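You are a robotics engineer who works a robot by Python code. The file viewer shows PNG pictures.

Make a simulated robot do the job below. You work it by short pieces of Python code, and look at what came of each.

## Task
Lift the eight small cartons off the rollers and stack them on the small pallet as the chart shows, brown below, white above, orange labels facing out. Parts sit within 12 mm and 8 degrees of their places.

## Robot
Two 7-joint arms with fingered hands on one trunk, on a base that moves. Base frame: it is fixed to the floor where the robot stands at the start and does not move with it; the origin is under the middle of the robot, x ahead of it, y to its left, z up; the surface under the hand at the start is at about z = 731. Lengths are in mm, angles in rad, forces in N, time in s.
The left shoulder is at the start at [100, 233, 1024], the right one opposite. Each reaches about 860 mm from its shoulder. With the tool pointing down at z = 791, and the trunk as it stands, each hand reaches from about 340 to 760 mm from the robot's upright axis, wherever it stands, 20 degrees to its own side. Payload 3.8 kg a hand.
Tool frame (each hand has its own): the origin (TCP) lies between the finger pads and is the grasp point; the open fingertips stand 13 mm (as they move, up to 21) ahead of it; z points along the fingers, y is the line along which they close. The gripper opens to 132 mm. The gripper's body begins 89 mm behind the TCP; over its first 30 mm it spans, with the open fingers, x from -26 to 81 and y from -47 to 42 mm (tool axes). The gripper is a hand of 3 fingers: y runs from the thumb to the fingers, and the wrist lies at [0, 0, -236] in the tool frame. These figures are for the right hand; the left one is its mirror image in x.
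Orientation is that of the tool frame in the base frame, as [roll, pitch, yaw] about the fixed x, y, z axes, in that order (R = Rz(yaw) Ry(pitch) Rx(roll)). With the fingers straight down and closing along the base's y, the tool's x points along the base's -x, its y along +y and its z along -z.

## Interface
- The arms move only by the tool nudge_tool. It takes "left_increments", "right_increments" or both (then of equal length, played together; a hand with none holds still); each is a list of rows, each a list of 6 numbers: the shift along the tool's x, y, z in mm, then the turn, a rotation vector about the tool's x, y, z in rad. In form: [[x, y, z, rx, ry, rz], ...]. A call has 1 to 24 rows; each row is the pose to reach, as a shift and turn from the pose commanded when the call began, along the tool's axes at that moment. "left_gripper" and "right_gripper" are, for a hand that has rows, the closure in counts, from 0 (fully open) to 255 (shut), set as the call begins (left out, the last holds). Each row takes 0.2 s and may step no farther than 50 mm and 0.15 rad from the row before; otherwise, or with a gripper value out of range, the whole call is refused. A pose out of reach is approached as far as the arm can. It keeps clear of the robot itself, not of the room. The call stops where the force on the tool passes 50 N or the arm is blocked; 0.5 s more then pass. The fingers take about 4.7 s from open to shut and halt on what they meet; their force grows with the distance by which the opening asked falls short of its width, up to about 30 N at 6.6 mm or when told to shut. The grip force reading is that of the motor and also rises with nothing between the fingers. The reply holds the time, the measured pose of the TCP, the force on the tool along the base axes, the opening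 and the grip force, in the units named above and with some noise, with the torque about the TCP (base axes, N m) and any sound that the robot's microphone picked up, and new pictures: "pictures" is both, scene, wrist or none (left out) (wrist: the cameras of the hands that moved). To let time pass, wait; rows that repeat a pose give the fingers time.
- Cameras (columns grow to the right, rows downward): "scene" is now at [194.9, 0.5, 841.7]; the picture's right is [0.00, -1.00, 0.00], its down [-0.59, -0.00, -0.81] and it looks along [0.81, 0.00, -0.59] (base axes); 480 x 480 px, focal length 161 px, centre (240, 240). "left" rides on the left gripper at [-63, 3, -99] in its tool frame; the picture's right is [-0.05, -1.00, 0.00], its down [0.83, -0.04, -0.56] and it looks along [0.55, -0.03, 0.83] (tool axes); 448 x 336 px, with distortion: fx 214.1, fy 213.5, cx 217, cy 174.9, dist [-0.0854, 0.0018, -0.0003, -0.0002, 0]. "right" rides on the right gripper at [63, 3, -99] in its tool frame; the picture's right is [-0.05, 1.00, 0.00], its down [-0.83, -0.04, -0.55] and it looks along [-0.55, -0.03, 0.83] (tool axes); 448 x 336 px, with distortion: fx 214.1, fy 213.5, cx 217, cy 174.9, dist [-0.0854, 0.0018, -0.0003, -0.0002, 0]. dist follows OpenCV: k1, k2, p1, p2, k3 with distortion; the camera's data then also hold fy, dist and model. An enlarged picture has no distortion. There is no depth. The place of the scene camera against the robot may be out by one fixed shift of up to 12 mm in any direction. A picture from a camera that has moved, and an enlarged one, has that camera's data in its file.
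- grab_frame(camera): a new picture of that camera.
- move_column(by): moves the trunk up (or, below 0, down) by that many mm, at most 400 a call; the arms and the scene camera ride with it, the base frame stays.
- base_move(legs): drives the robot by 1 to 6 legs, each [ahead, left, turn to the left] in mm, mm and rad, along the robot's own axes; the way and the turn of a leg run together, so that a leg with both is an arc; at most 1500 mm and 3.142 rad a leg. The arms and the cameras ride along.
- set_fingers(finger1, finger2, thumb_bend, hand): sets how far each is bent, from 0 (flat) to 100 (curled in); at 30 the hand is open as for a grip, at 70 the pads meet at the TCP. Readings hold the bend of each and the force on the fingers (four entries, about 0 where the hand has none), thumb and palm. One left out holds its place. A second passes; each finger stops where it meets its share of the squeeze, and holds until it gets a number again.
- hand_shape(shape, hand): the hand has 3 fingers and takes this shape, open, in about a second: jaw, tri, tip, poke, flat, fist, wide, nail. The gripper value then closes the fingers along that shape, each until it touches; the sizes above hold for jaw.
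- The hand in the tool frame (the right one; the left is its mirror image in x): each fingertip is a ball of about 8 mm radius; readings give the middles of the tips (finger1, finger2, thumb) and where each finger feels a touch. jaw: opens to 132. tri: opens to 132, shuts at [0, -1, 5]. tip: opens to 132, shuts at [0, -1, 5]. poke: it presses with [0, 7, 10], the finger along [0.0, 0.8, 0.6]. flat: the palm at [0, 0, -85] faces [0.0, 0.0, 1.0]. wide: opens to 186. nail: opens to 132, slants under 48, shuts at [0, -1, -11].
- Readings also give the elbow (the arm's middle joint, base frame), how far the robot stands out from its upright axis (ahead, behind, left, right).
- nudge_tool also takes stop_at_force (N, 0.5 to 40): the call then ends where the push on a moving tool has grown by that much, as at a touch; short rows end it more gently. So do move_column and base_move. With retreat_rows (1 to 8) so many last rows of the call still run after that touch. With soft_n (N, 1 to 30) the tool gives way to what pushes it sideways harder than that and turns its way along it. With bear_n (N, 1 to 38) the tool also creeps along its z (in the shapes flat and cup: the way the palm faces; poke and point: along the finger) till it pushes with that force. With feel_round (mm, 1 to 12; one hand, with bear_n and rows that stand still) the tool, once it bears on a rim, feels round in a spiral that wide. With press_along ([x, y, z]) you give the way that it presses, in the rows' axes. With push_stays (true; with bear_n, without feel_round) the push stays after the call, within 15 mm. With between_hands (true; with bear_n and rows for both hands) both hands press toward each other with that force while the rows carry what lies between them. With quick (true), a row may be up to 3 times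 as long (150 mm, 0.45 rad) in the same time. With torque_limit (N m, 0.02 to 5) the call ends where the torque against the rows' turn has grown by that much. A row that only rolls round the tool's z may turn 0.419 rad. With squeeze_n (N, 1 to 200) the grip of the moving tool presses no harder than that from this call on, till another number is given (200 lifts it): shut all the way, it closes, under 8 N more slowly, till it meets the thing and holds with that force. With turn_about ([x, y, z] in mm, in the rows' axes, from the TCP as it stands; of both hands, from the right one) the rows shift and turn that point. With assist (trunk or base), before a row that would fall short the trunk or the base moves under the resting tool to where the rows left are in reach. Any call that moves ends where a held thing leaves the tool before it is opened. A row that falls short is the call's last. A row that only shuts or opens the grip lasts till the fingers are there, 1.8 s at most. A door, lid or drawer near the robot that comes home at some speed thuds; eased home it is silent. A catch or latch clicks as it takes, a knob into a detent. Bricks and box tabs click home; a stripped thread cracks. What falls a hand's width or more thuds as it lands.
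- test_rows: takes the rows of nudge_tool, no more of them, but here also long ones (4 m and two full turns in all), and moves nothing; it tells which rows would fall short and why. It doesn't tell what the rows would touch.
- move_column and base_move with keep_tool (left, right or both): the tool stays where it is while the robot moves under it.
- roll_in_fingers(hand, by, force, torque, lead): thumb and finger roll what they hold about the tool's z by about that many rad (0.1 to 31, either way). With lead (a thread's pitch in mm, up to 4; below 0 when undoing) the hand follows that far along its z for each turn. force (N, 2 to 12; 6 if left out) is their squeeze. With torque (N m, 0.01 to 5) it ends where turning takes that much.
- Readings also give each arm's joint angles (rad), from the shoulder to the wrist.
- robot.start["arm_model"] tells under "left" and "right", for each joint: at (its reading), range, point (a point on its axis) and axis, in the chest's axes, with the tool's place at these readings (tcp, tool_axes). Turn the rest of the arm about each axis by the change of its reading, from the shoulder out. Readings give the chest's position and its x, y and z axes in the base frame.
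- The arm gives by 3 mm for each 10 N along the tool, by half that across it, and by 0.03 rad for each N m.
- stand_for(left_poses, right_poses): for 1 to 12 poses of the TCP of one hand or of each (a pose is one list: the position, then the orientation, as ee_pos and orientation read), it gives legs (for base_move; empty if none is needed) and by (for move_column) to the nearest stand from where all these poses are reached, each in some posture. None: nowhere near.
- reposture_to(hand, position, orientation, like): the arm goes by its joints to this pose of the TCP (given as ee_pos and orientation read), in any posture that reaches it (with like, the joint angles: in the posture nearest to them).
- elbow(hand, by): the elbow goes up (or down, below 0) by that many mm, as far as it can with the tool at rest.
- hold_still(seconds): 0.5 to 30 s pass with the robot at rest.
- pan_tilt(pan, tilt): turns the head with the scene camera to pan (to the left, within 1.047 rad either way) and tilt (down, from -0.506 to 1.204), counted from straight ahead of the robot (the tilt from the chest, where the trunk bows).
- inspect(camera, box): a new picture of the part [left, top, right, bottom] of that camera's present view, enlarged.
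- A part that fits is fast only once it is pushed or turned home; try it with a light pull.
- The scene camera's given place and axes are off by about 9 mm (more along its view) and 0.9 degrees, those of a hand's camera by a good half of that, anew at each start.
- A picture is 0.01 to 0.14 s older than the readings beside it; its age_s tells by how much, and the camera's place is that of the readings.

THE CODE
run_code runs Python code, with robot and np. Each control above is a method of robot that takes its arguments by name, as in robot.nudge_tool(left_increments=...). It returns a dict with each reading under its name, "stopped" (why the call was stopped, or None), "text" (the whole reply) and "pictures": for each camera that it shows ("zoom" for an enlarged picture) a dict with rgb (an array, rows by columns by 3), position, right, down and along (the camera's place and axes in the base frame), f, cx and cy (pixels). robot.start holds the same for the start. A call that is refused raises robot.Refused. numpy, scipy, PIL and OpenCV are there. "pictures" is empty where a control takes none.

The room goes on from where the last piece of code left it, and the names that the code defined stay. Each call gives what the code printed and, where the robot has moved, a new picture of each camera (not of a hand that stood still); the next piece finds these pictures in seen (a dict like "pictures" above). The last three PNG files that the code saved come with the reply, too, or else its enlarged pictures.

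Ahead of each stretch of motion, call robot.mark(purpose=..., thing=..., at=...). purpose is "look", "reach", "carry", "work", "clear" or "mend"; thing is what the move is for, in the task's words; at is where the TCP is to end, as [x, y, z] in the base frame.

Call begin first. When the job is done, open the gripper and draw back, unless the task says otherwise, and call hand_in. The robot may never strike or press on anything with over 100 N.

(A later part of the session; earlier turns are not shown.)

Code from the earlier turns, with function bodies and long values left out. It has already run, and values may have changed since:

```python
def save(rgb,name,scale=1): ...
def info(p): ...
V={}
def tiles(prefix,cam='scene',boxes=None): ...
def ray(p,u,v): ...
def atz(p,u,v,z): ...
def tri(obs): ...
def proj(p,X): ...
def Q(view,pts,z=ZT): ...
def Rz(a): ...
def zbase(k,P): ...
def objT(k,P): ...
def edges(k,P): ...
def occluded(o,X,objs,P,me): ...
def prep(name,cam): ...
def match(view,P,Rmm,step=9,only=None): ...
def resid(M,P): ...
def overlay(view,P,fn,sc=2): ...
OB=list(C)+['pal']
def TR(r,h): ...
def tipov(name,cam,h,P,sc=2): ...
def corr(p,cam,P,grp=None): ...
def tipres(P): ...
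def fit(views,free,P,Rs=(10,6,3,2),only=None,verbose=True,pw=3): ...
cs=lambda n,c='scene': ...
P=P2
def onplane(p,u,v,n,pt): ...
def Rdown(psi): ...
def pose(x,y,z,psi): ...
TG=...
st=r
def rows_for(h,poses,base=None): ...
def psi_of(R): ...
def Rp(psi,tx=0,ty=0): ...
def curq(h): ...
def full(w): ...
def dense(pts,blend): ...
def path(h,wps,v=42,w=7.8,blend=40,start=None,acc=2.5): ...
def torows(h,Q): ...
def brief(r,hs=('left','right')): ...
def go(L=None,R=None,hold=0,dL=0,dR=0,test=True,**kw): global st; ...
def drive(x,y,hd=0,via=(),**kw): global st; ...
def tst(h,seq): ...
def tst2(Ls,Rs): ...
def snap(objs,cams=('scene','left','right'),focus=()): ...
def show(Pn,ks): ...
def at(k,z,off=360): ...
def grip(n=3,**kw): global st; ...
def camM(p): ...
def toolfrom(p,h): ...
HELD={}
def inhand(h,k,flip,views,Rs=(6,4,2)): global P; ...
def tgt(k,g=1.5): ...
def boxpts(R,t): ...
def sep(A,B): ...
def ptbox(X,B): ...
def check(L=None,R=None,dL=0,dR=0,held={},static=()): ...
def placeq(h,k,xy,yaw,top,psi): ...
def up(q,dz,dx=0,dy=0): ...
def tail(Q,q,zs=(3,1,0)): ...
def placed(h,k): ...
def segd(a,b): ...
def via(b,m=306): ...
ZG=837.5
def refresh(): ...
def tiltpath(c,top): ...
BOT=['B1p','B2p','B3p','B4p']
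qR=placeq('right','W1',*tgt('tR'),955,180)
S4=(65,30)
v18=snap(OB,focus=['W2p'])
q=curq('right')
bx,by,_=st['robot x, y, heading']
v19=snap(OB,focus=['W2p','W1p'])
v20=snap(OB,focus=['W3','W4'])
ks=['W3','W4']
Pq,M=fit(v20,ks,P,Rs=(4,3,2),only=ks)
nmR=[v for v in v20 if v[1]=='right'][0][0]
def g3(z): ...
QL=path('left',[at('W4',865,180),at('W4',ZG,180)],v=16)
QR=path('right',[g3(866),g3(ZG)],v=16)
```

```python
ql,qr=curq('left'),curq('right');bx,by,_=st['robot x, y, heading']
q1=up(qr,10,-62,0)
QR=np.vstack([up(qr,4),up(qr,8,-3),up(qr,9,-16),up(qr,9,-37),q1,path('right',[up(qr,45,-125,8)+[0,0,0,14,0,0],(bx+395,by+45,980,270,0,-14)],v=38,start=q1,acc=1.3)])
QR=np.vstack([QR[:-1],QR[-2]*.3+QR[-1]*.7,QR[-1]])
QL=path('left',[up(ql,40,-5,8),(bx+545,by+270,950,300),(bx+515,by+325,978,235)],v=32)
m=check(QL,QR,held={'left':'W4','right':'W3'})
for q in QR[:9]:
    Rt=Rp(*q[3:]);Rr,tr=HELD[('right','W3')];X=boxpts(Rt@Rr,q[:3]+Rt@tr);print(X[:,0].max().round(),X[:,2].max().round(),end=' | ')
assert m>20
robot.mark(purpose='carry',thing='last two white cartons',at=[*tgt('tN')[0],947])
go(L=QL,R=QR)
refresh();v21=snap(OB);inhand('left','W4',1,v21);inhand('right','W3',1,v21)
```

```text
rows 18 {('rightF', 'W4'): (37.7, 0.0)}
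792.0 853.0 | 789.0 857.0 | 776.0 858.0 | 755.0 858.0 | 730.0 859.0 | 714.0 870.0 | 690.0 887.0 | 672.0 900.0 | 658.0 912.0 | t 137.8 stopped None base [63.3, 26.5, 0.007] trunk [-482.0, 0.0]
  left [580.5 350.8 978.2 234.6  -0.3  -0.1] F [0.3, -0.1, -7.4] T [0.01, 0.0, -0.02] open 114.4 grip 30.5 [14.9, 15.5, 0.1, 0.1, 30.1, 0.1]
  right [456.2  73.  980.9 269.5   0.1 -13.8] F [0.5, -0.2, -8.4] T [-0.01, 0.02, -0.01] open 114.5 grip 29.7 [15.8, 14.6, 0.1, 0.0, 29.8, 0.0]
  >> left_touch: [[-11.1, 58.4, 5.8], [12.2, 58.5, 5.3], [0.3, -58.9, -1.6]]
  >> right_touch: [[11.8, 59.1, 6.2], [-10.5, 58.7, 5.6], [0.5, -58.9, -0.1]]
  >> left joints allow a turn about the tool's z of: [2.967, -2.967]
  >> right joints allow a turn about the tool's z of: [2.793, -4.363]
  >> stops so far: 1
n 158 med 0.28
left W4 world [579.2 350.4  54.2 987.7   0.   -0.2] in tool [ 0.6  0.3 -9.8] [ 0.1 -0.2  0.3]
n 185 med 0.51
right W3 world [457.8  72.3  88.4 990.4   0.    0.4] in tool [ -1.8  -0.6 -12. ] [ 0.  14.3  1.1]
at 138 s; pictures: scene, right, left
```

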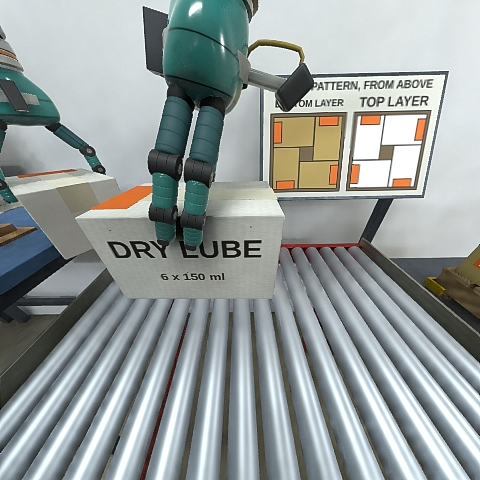

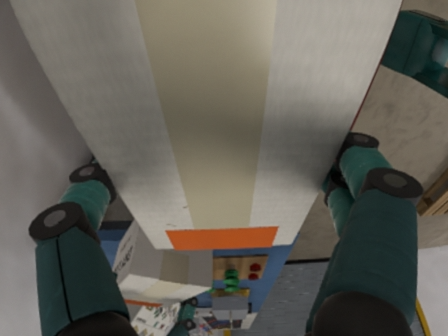

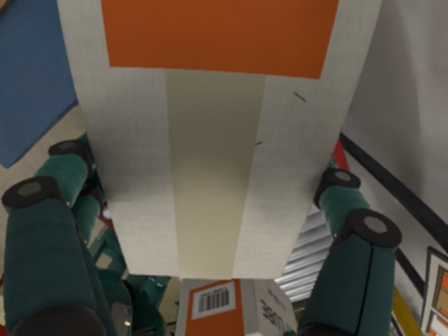

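```python
S5=(-45,-608)
drive(*S5,via=via(S5,303))
refresh();v22=snap(OB,focus=['pal']);inhand('left','W4',1,v22);inhand('right','W3',1,v22)
ks=['W1p','W2p'];Pq,M=fit(v22,ks,P,Rs=(4,3,2),only=ks);show(Pq,ks)
qN=placeq('right','W3',*tgt('tN'),955,270);print(qN)
```

```text
via (np.float64(716.5528157841252), (-150, -290))
t 144.2 stopped None base [-44.6, -615.2, -0.004] trunk [-482.0, 0.0]
  left [ 475.9 -289.9  977.3  234.    -0.3   -0.2] F [0.0, 0.3, -8.5] T [0.02, -0.01, -0.05] open 114.1 grip 30.2 [14.5, 15.5, 0.1, 0.0, 30.0, 0.0]
  right [ 349.4 -567.9  979.9  268.8    0.1  -13.9] F [-0.6, -0.3, -8.1] T [0.0, -0.01, -0.02] open 114.5 grip 30.1 [15.7, 14.6, 0.0, 0.1, 29.9, 0.0]
  >> left_touch: [[-11.1, 59.2, 6.1], [12.1, 59.8, 6.4], [0.8, -58.7, -1.6]]
  >> right_touch: [[12.0, 59.8, 6.1], [-11.0, 59.2, 5.7], [0.5, -59.1, 1.1]]
  >> stops so far: 1
n 173 med 0.29
left W4 world [ 475.9 -290.4   53.5  986.9    0.     0. ] in tool [  0.6   0.3 -10.1] [0.3 0.3 0.4]
n 234 med 0.23
right W3 world [ 349.6 -567.    88.6  991.4    0.     0.1] in tool [-2.4 -0.5 -9. ] [-0.  14.   0.3]
n 343 med 0.32
W1p [369.98, -781.94, -180.11]
W2p [525.37, -755.73, -89.85]
[ 338.2 -627.   945.6  270.3    0.1  -14. ]
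at 144 s; pictures: scene, right, left, 324_zoom.png
```

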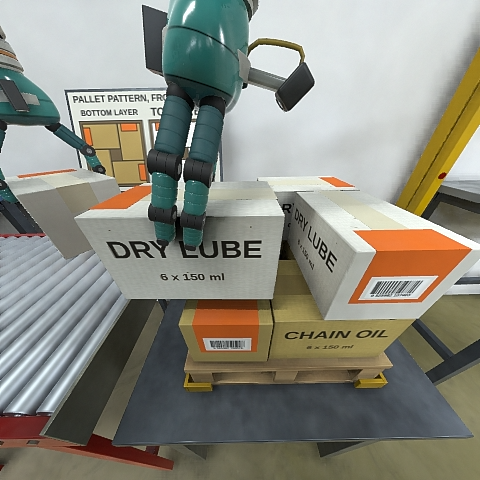

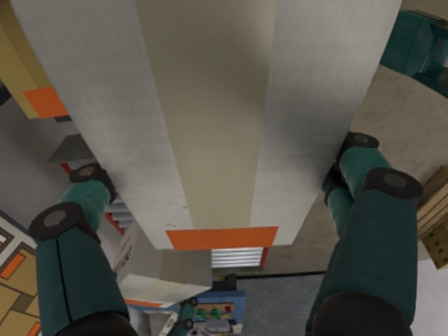

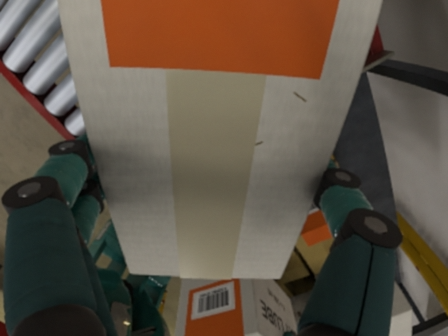

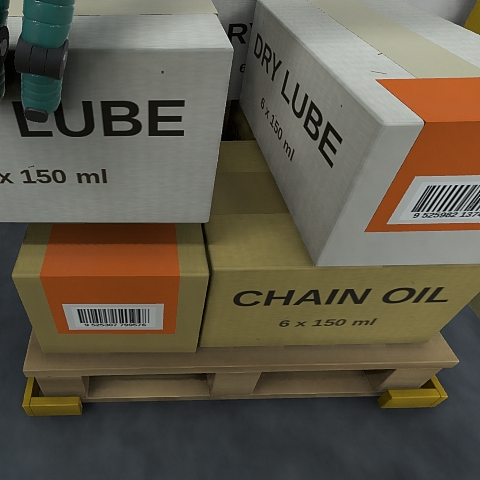

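```python
QR=tail(path('right',[up(qN,26,0,14),up(qN,9,0,3)],v=16),qN,(5,2.5,0))
QL=path('left',[(505,-385,978,180)])
assert check(QL,QR,held={'left':'W4','right':'W3'},static=['W1p','W2p'])>3
robot.mark(purpose='carry',thing='white carton, near place of the top layer',at=qN[:3].tolist())
go(L=QL,R=QR,hold=1)
refresh();v23=snap(OB,focus=['pal']);inhand('right','W3',1,v23);inhand('left','W4',1,v23);print(tgt('tN'))
```

```text
rows 10 {('W3', 'W1p'): (4.5, 8.0)}
t 147.4 stopped None base [-44.5, -615.4, -0.004] trunk [-482.0, 0.0]
  left [ 505.  -384.8  980.8  180.    -0.    -0.1] F [-0.1, 0.1, -8.5] T [0.01, -0.01, -0.04] open 114.1 grip 30.2 [14.5, 15.5, 0.0, 0.1, 30.0, 0.1]
  right [ 337.5 -627.9  948.6  270.    -0.   -13.8] F [0.3, -0.3, -0.6] T [-0.01, 0.0, 0.04] open 114.4 grip 29.9 [15.1, 14.2, 0.0, 0.0, 30.8, 0.0]
  >> left_touch: [[-10.9, 58.6, 6.1], [11.3, 59.3, 6.7], [-0.6, -58.2, -1.1]]
  >> right_touch: [[11.5, 59.0, 5.9], [-11.2, 59.0, 6.2], [0.7, -58.7, 1.4]]
  >> left joints allow a turn about the tool's z of: [2.094, -3.84]
  >> right joints allow a turn about the tool's z of: [2.793, -4.363]
  >> stops so far: 1
n 260 med 0.46
right W3 world [ 338.6 -627.4   89.3  958.8   -0.     0.2] in tool [ -2.8  -0.4 -11.3] [ 0.1 14.2  0.7]
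n 227 med 0.35
left W4 world [ 504.8 -384.3   -0.2  990.4    0.6   -0.4] in tool [  0.4   0.3 -10.8] [-0.5 -0.2  0.2]
(array([ 338.6, -626.8]), 90)
at 147 s; pictures: scene, right, left, 333_zoom.png
```

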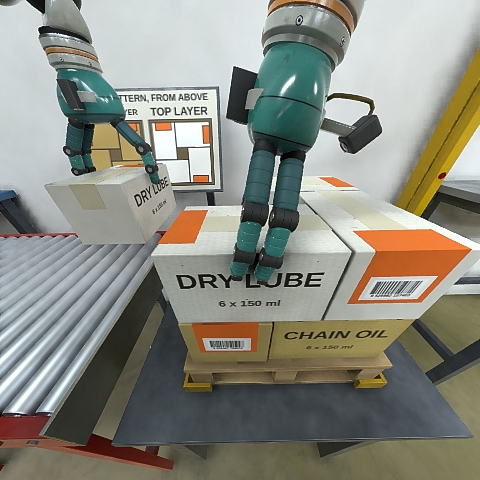

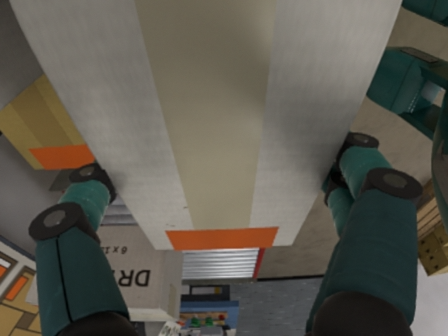

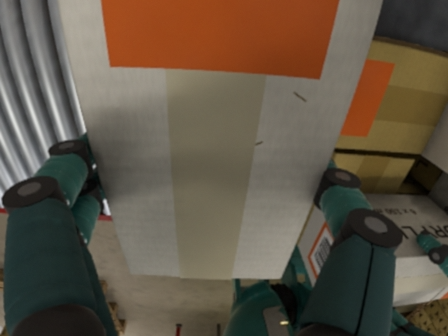

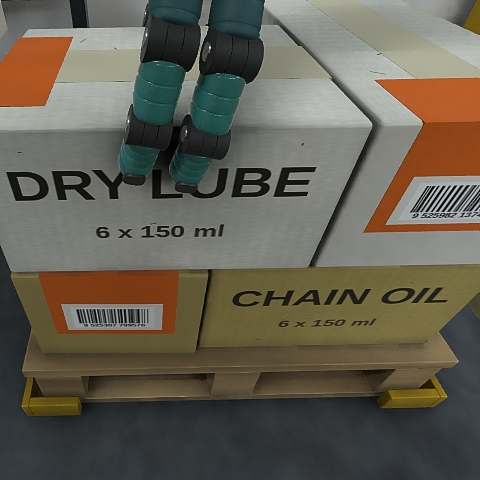

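```python
placed('right','W3')
HELD[('left','W4')]=(Rdown(0).T@Rz(np.pi),np.array([.5,.3,-10.2]))
xyL,_=tgt('tL');qL=placeq('left','W4',np.array([xyL[0]+1,-573.]),0,955,180);print(qL)
q=curq('right')
QR=path('right',[up(q,70,0,-15),(400,-985,1035,270,0,0)],blend=30)
QL=tail(path('left',[up(qL,31,16,10),up(qL,9,4,2)],v=32),qL,(5,2.5,0))
assert check(QL,QR,dR=3,dL=7,held={'left':'W4'},static=['W1p','W2p','W3p'])>1.5
robot.mark(purpose='carry',thing='white carton, left place of the top layer',at=qL[:3].tolist())
go(L=QL,R=QR,dR=3,dL=7,hold=1,right_gripper=0)
refresh();v24=snap(OB,focus=['pal','W3p']);inhand('left','W4',1,v24)
ks=['W1p','W2p','W3p'];Pq,M=fit(v24,ks,P,Rs=(4,3,2),only=ks);show(Pq,ks)
```

```text
W3 placed [ 338.2 -627.6   89.3]
[ 495.1 -573.3  944.8  180.     0.     0. ]
rows 19 {('leftF', 'W2p'): (5.6, 19.0), ('W4', 'W2p'): (29.3, 17.0), ('W4', 'W3p'): (5.2, 17.0), ('rightF', 'W3p'): (2.2, 0.0)}
t 154.0 stopped None base [-44.5, -615.4, -0.004] trunk [-482.0, 0.0]
  left [ 493.8 -573.3  948.4  179.9   -0.1   -0.2] F [-0.2, 0.1, 2.4] T [0.08, 0.03, -0.02] open 113.5 grip 30.3 [14.3, 14.9, 0.1, 0.0, 29.5, 0.0]
  right [ 401.4 -983.4 1030.7  270.2   -0.    -0.2] F [-0.5, 0.1, 0.4] T [0.01, -0.02, 0.0] open 131.8 grip 0.0 [0.0, 0.0, 0.0, 0.1, 0.0, 0.0]
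  >> left_touch: [[-11.2, 59.2, 6.2], [12.7, 59.6, 6.2], [-0.6, -58.7, -0.6]]
  >> left joints allow a turn about the tool's z of: [2.269, -3.665]
  >> right joints allow a turn about the tool's z of: [2.443, -3.491]
  >> stops so far: 1
n 221 med 0.38
left W4 world [ 493.2 -573.1   -0.2  958.3   -0.1   -0. ] in tool [  0.3   0.2 -11.6] [0.4 0.1 0.2]
n 1242 med 0.45
W1p [369.16, -781.64, -180.26]
W2p [523.07, -753.52, -90.08]
W3p [337.46, -627.32, 89.67]
at 154 s; pictures: scene, right, left, 342_zoom.png, 343_zoom.png
```

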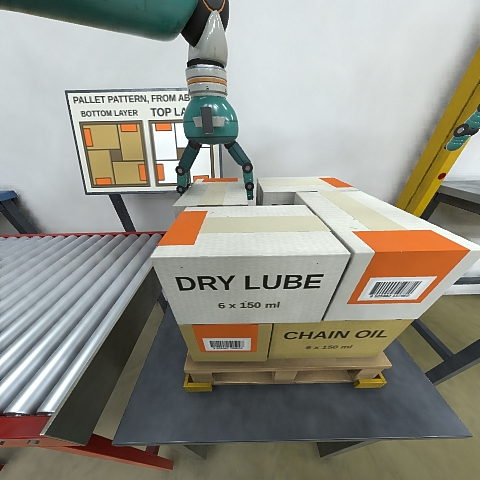

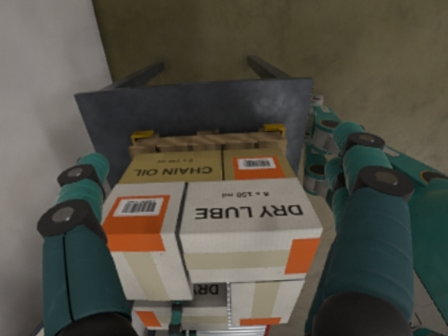

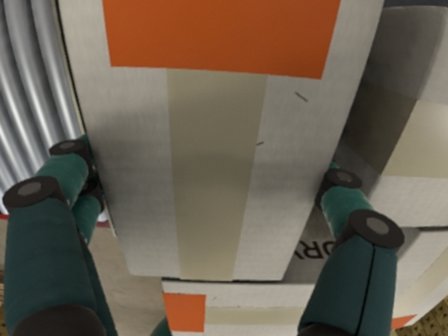

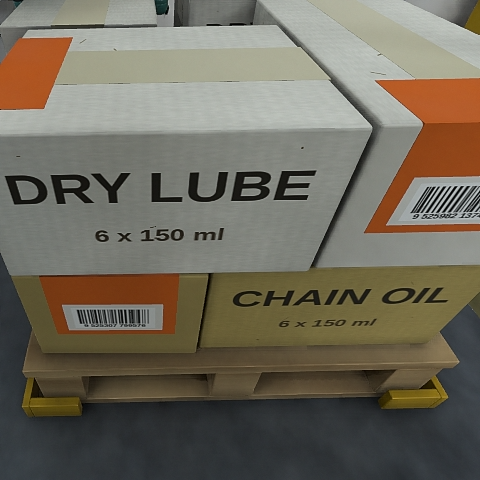

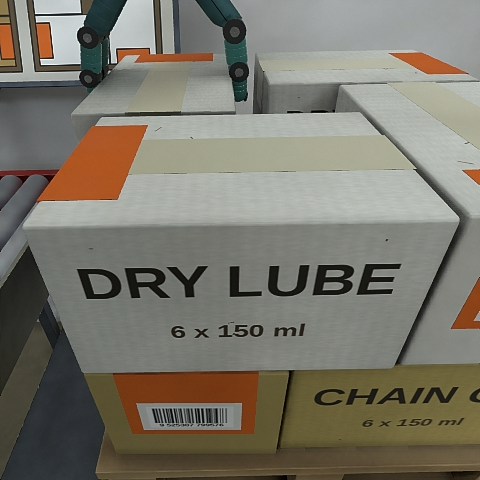

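```python
P['W3p']=Pq['W3p'];placed('left','W4')
QL=tiltpath(P['W4p'],960.5)
assert check(QL,None,dL=3,static=['W1p','W2p','W3p','W4p'])>1.5
robot.mark(purpose='work',thing='white carton, slide it home on the left place',at=[493,-588,940])
go(L=QL,dL=3,left_gripper=0)
refresh();v25=snap(OB,focus=['W4p'])
ks=['W4p'];Pq,M=fit(v25,ks,P,Rs=(4,3,2),only=ks);show(Pq,ks)
R,t=TR(st,'left');tips=np.array(st['left_fingertips'])@R.T+t;print(tips)
assert np.linalg.norm(Pq['W4p'][:2]-P['W4p'][:2])<3 and tips[2,2]>971
P['W4p']=Pq['W4p'];q=curq('left')
dx=P['W4p'][0]-tips[:2,0].mean();dy=(xyL[1]+60+6.8)-tips[:2,1].mean();print(dx,dy)
go(L=path('left',[up(q,0,dx,-7),up(q,0,dx,dy)],v=5,blend=2),stop_at_force=15)
P['W4p'][1]=xyL[1]
refresh();v26=snap(OB,focus=['pal','W4p'])
ks=['pal','W1p','W2p','W3p','W4p']+BOT;Pq,M=fit(v26,ks,P,Rs=(6,4,3,2),only=ks);show(Pq,ks)
overlay(v26[-2],Pq,'a.png');overlay(v26[-1],Pq,'b.png')
```

```text
W4 placed [ 493.3 -573.1   -0.3]
rows 11 {('leftF', 'W2p'): (5.6, 4.0), ('leftF', 'W4p'): (3.1, 0.0)}
t 159.0 stopped None base [-44.5, -615.5, -0.004] trunk [-482.0, -1.0]
  left [ 495.7 -558.3  935.7  179.8   34.9   -0.1] F [1.0, 0.0, -0.6] T [0.0, 0.01, -0.03] open 131.3 grip 0.0 [0.0, 0.1, 0.1, 0.0, 0.1, 0.0]
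  >> left joints allow a turn about the tool's z of: [2.094, -3.84]
  >> stops so far: 1
n 345 med 0.74
W4p [493.62, -573.39, -0.33]
[[ 507.2 -500.9  889.7]
 [ 483.1 -499.9  889.6]
 [ 494.8 -622.3  975.5]]
-1.4862193690925665 -29.603921261136634
t 161.3 stopped None base [-44.5, -615.4, -0.004] trunk [-482.0, -1.0]
  left [ 493.3 -583.9  937.6  180.    34.8   -0.1] F [0.0, 4.2, 0.1] T [0.18, -0.02, -0.02] open 131.4 grip 0.0 [2.3, 1.9, 0.0, 0.0, 0.0, 0.1]
  >> left_touch: [[-11.3, 68.1, 9.3], [12.0, 68.0, 8.9], -]
  >> left joints allow a turn about the tool's z of: [2.094, -3.84]
  >> stops so far: 1
n 1832 med 0.35
pal [430.85, -689.01, 0.13, 740.6]
W1p [367.93, -780.74, -180.19]
W2p [521.94, -754.95, -89.56]
W3p [337.23, -626.68, 89.84]
W4p [492.5, -594.06, -0.21]
B1p [493.16, -782.57, -0.16]
B2p [339.2, -751.16, -89.86]
B3p [366.46, -598.97, 178.94]
B4p [519.68, -624.47, 90.07]
at 161 s; pictures: scene, right, left, a.png, b.png
```

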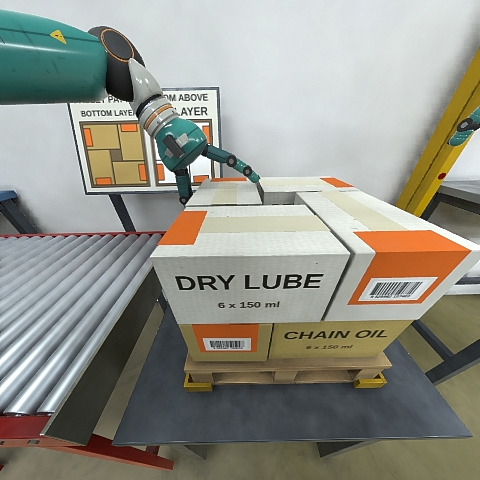

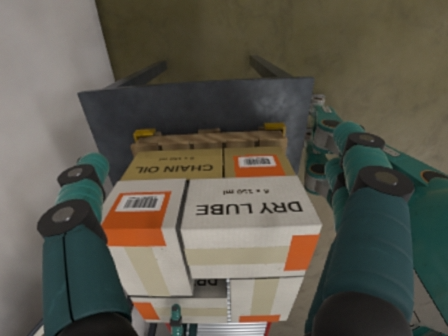

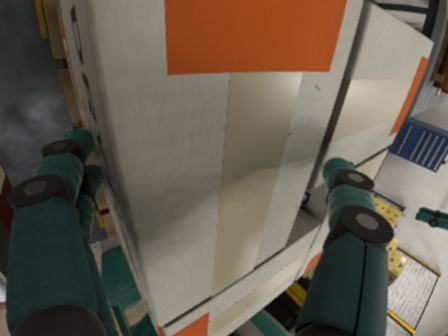

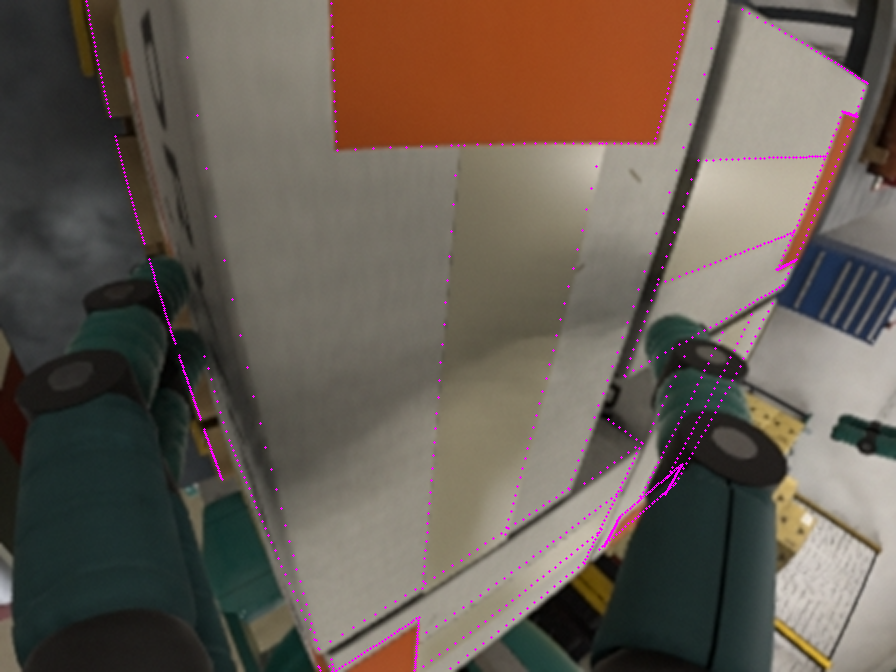

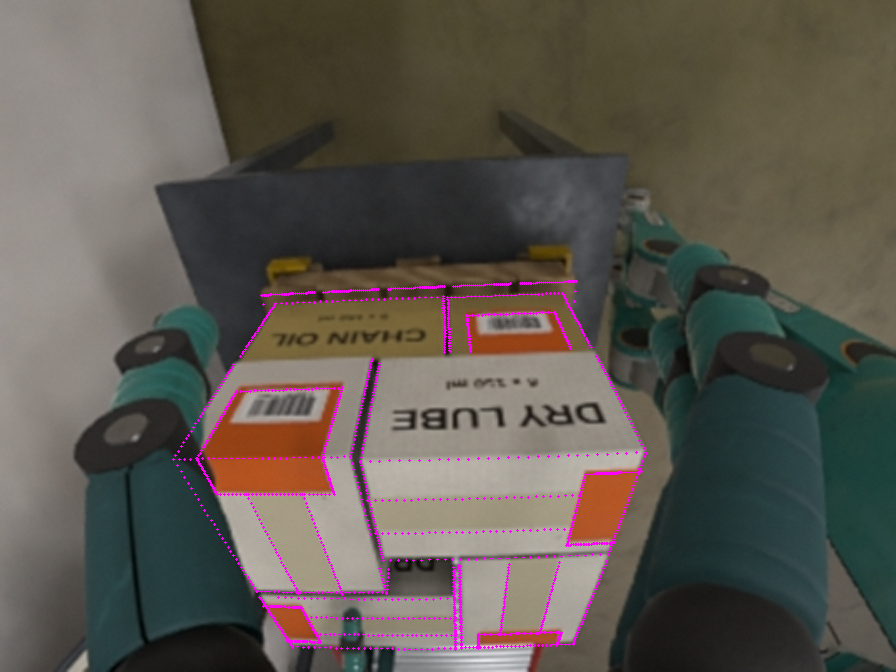

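```python
P['W4p']=Pq['W4p'];q=curq('left')
QL=path('left',[q+[0,22,15,0,-2,0],(490,-380,1050,180,10,0)],blend=25,v=36)
check(QL,None,static=['W1p','W2p','W3p','W4p'])
robot.mark(purpose='clear',thing='stack on the small pallet',at=QL[-1][:3].tolist())
go(L=QL)
refresh();v27=snap(OB,focus=['pal','W4p','W3p','W1p'])
g=v27[-1][2];gl=v27[-2][2]
V['finR']=robot.inspect(camera='right',box=[90,120,340,336])['pictures']['zoom'];V['finL']=robot.inspect(camera='left',box=[224,0,448,200])['pictures']['zoom']
v27+=[('finR','right',g,list(OB)),('finL','left',gl,list(OB))]
Pq,M=fit(v27,ks+[g,gl],P,Rs=(5,3,2),only=ks)
c=Pq['pal'];print('pallet',c)
for k,t_ in {'B2p':'bN','B1p':'bR','B4p':'bF','B3p':'bL','W2p':'tF','W1p':'tR','W3p':'tN','W4p':'tL'}.items():
    x,y,a=TG[t_];e=Pq[k][:2]-c[:2]-(Rz(np.radians(c[2]))@[x,y,0])[:2]
    print(k,t_,'off',np.round(e,1),round(float(np.linalg.norm(e)),1),'deg',round((Pq[k][2]-c[2]-a+180)%360-180,1))
overlay(v27[0],Pq,'a.png');overlay(v27[-2],Pq,'b.png');overlay(v27[-1],Pq,'c.png')
```

```text
rows 9 {('leftF', 'W2p'): (13.8, 0.0), ('leftF', 'W4p'): (-0.7, 0.0)}
t 163.6 stopped None base [-44.5, -615.4, -0.004] trunk [-482.0, -1.0]
  left [ 489.3 -381.7 1048.3  180.    10.6   -0. ] F [-0.5, -0.6, 0.1] T [0.02, -0.03, -0.01] open 131.3 grip 0.1 [0.1, 0.1, 0.0, 0.0, 0.1, 0.0]
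  >> left joints allow a turn about the tool's z of: [2.094, -3.84]
  >> stops so far: 1
n 3776 med 0.22
pallet [ 431.  -689.     0.1  740.5]
B2p bN off [-0.8  1. ] 1.3 deg -0.0
B1p bR off [ 0.4 -0.1] 0.5 deg -0.3
B4p bF off [1.3 2.5] 2.8 deg 0.2
B3p bL off [-3.2 -0.8] 3.3 deg -1.2
W2p tF off [ 0.9 -3.4] 3.5 deg 0.1
W1p tR off [-2.5 -0.5] 2.5 deg -0.3
W3p tN off [-2.4  1.7] 2.9 deg -0.4
W4p tL off [1.9 4. ] 4.5 deg -0.2
at 164 s; pictures: scene, left, a.png, b.png, c.png
```

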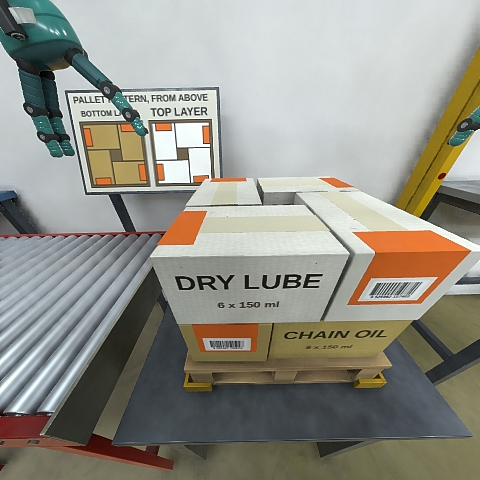

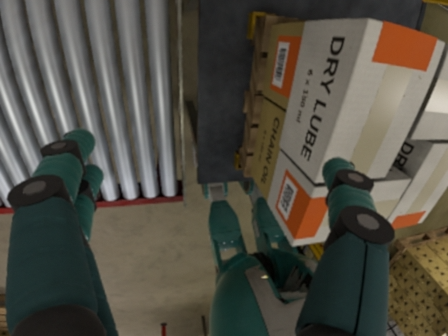

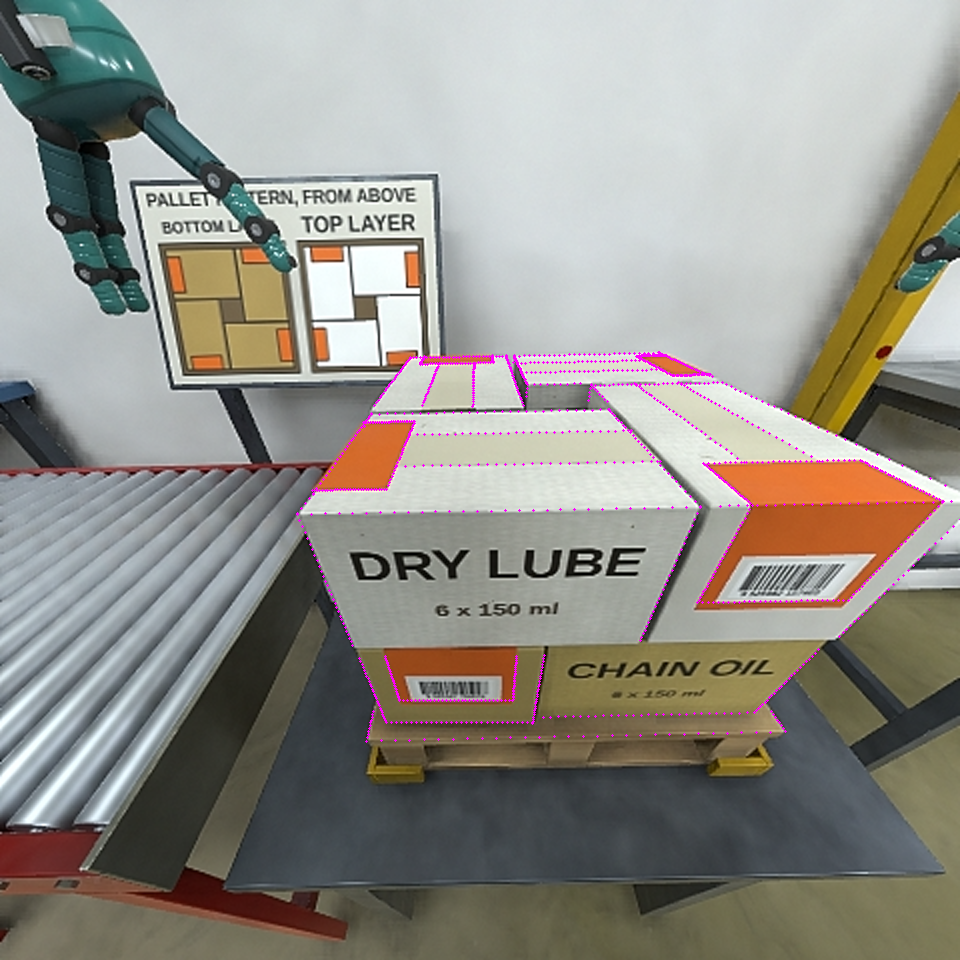

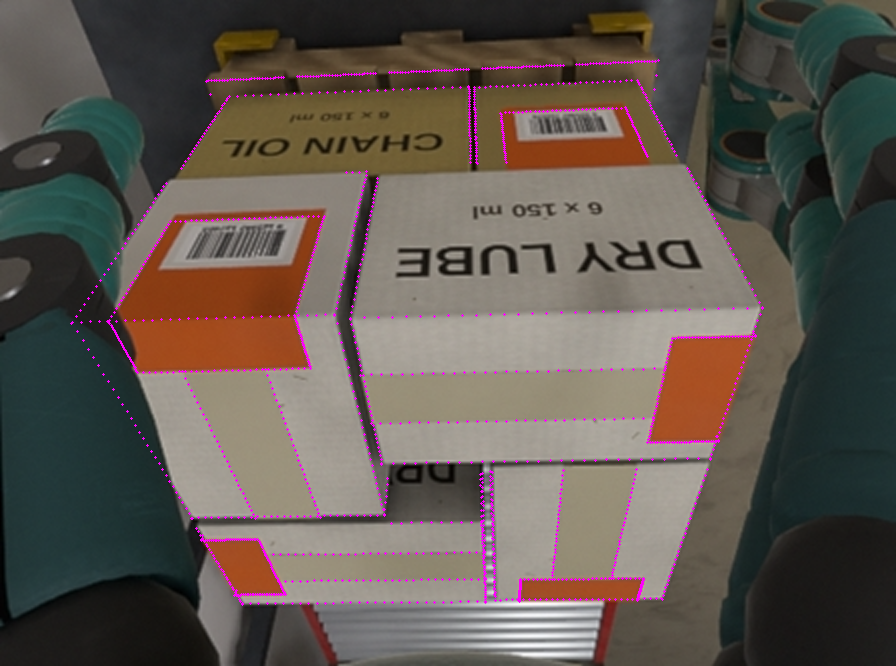

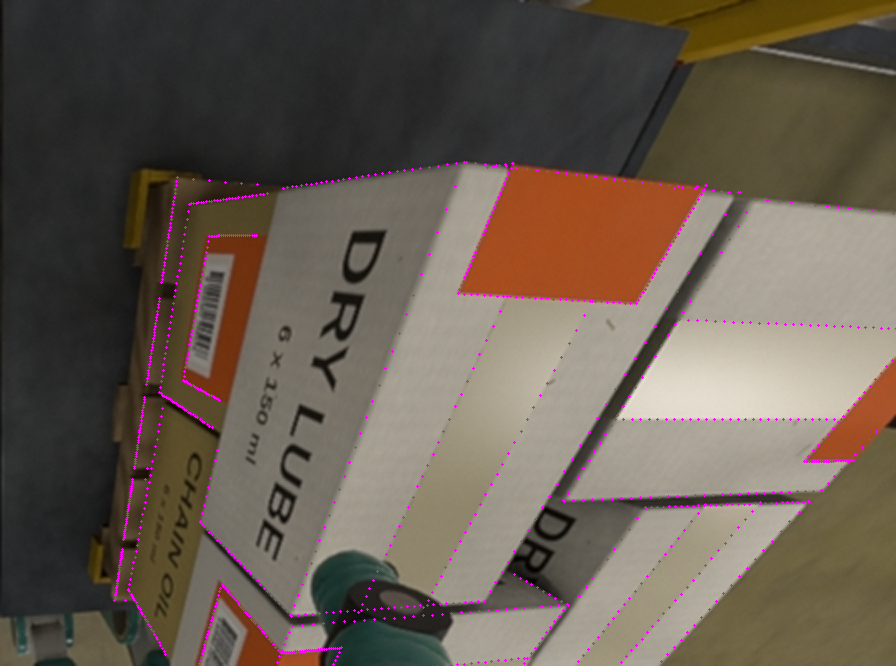

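Request:
hand_in()

```text
Handed in.
```

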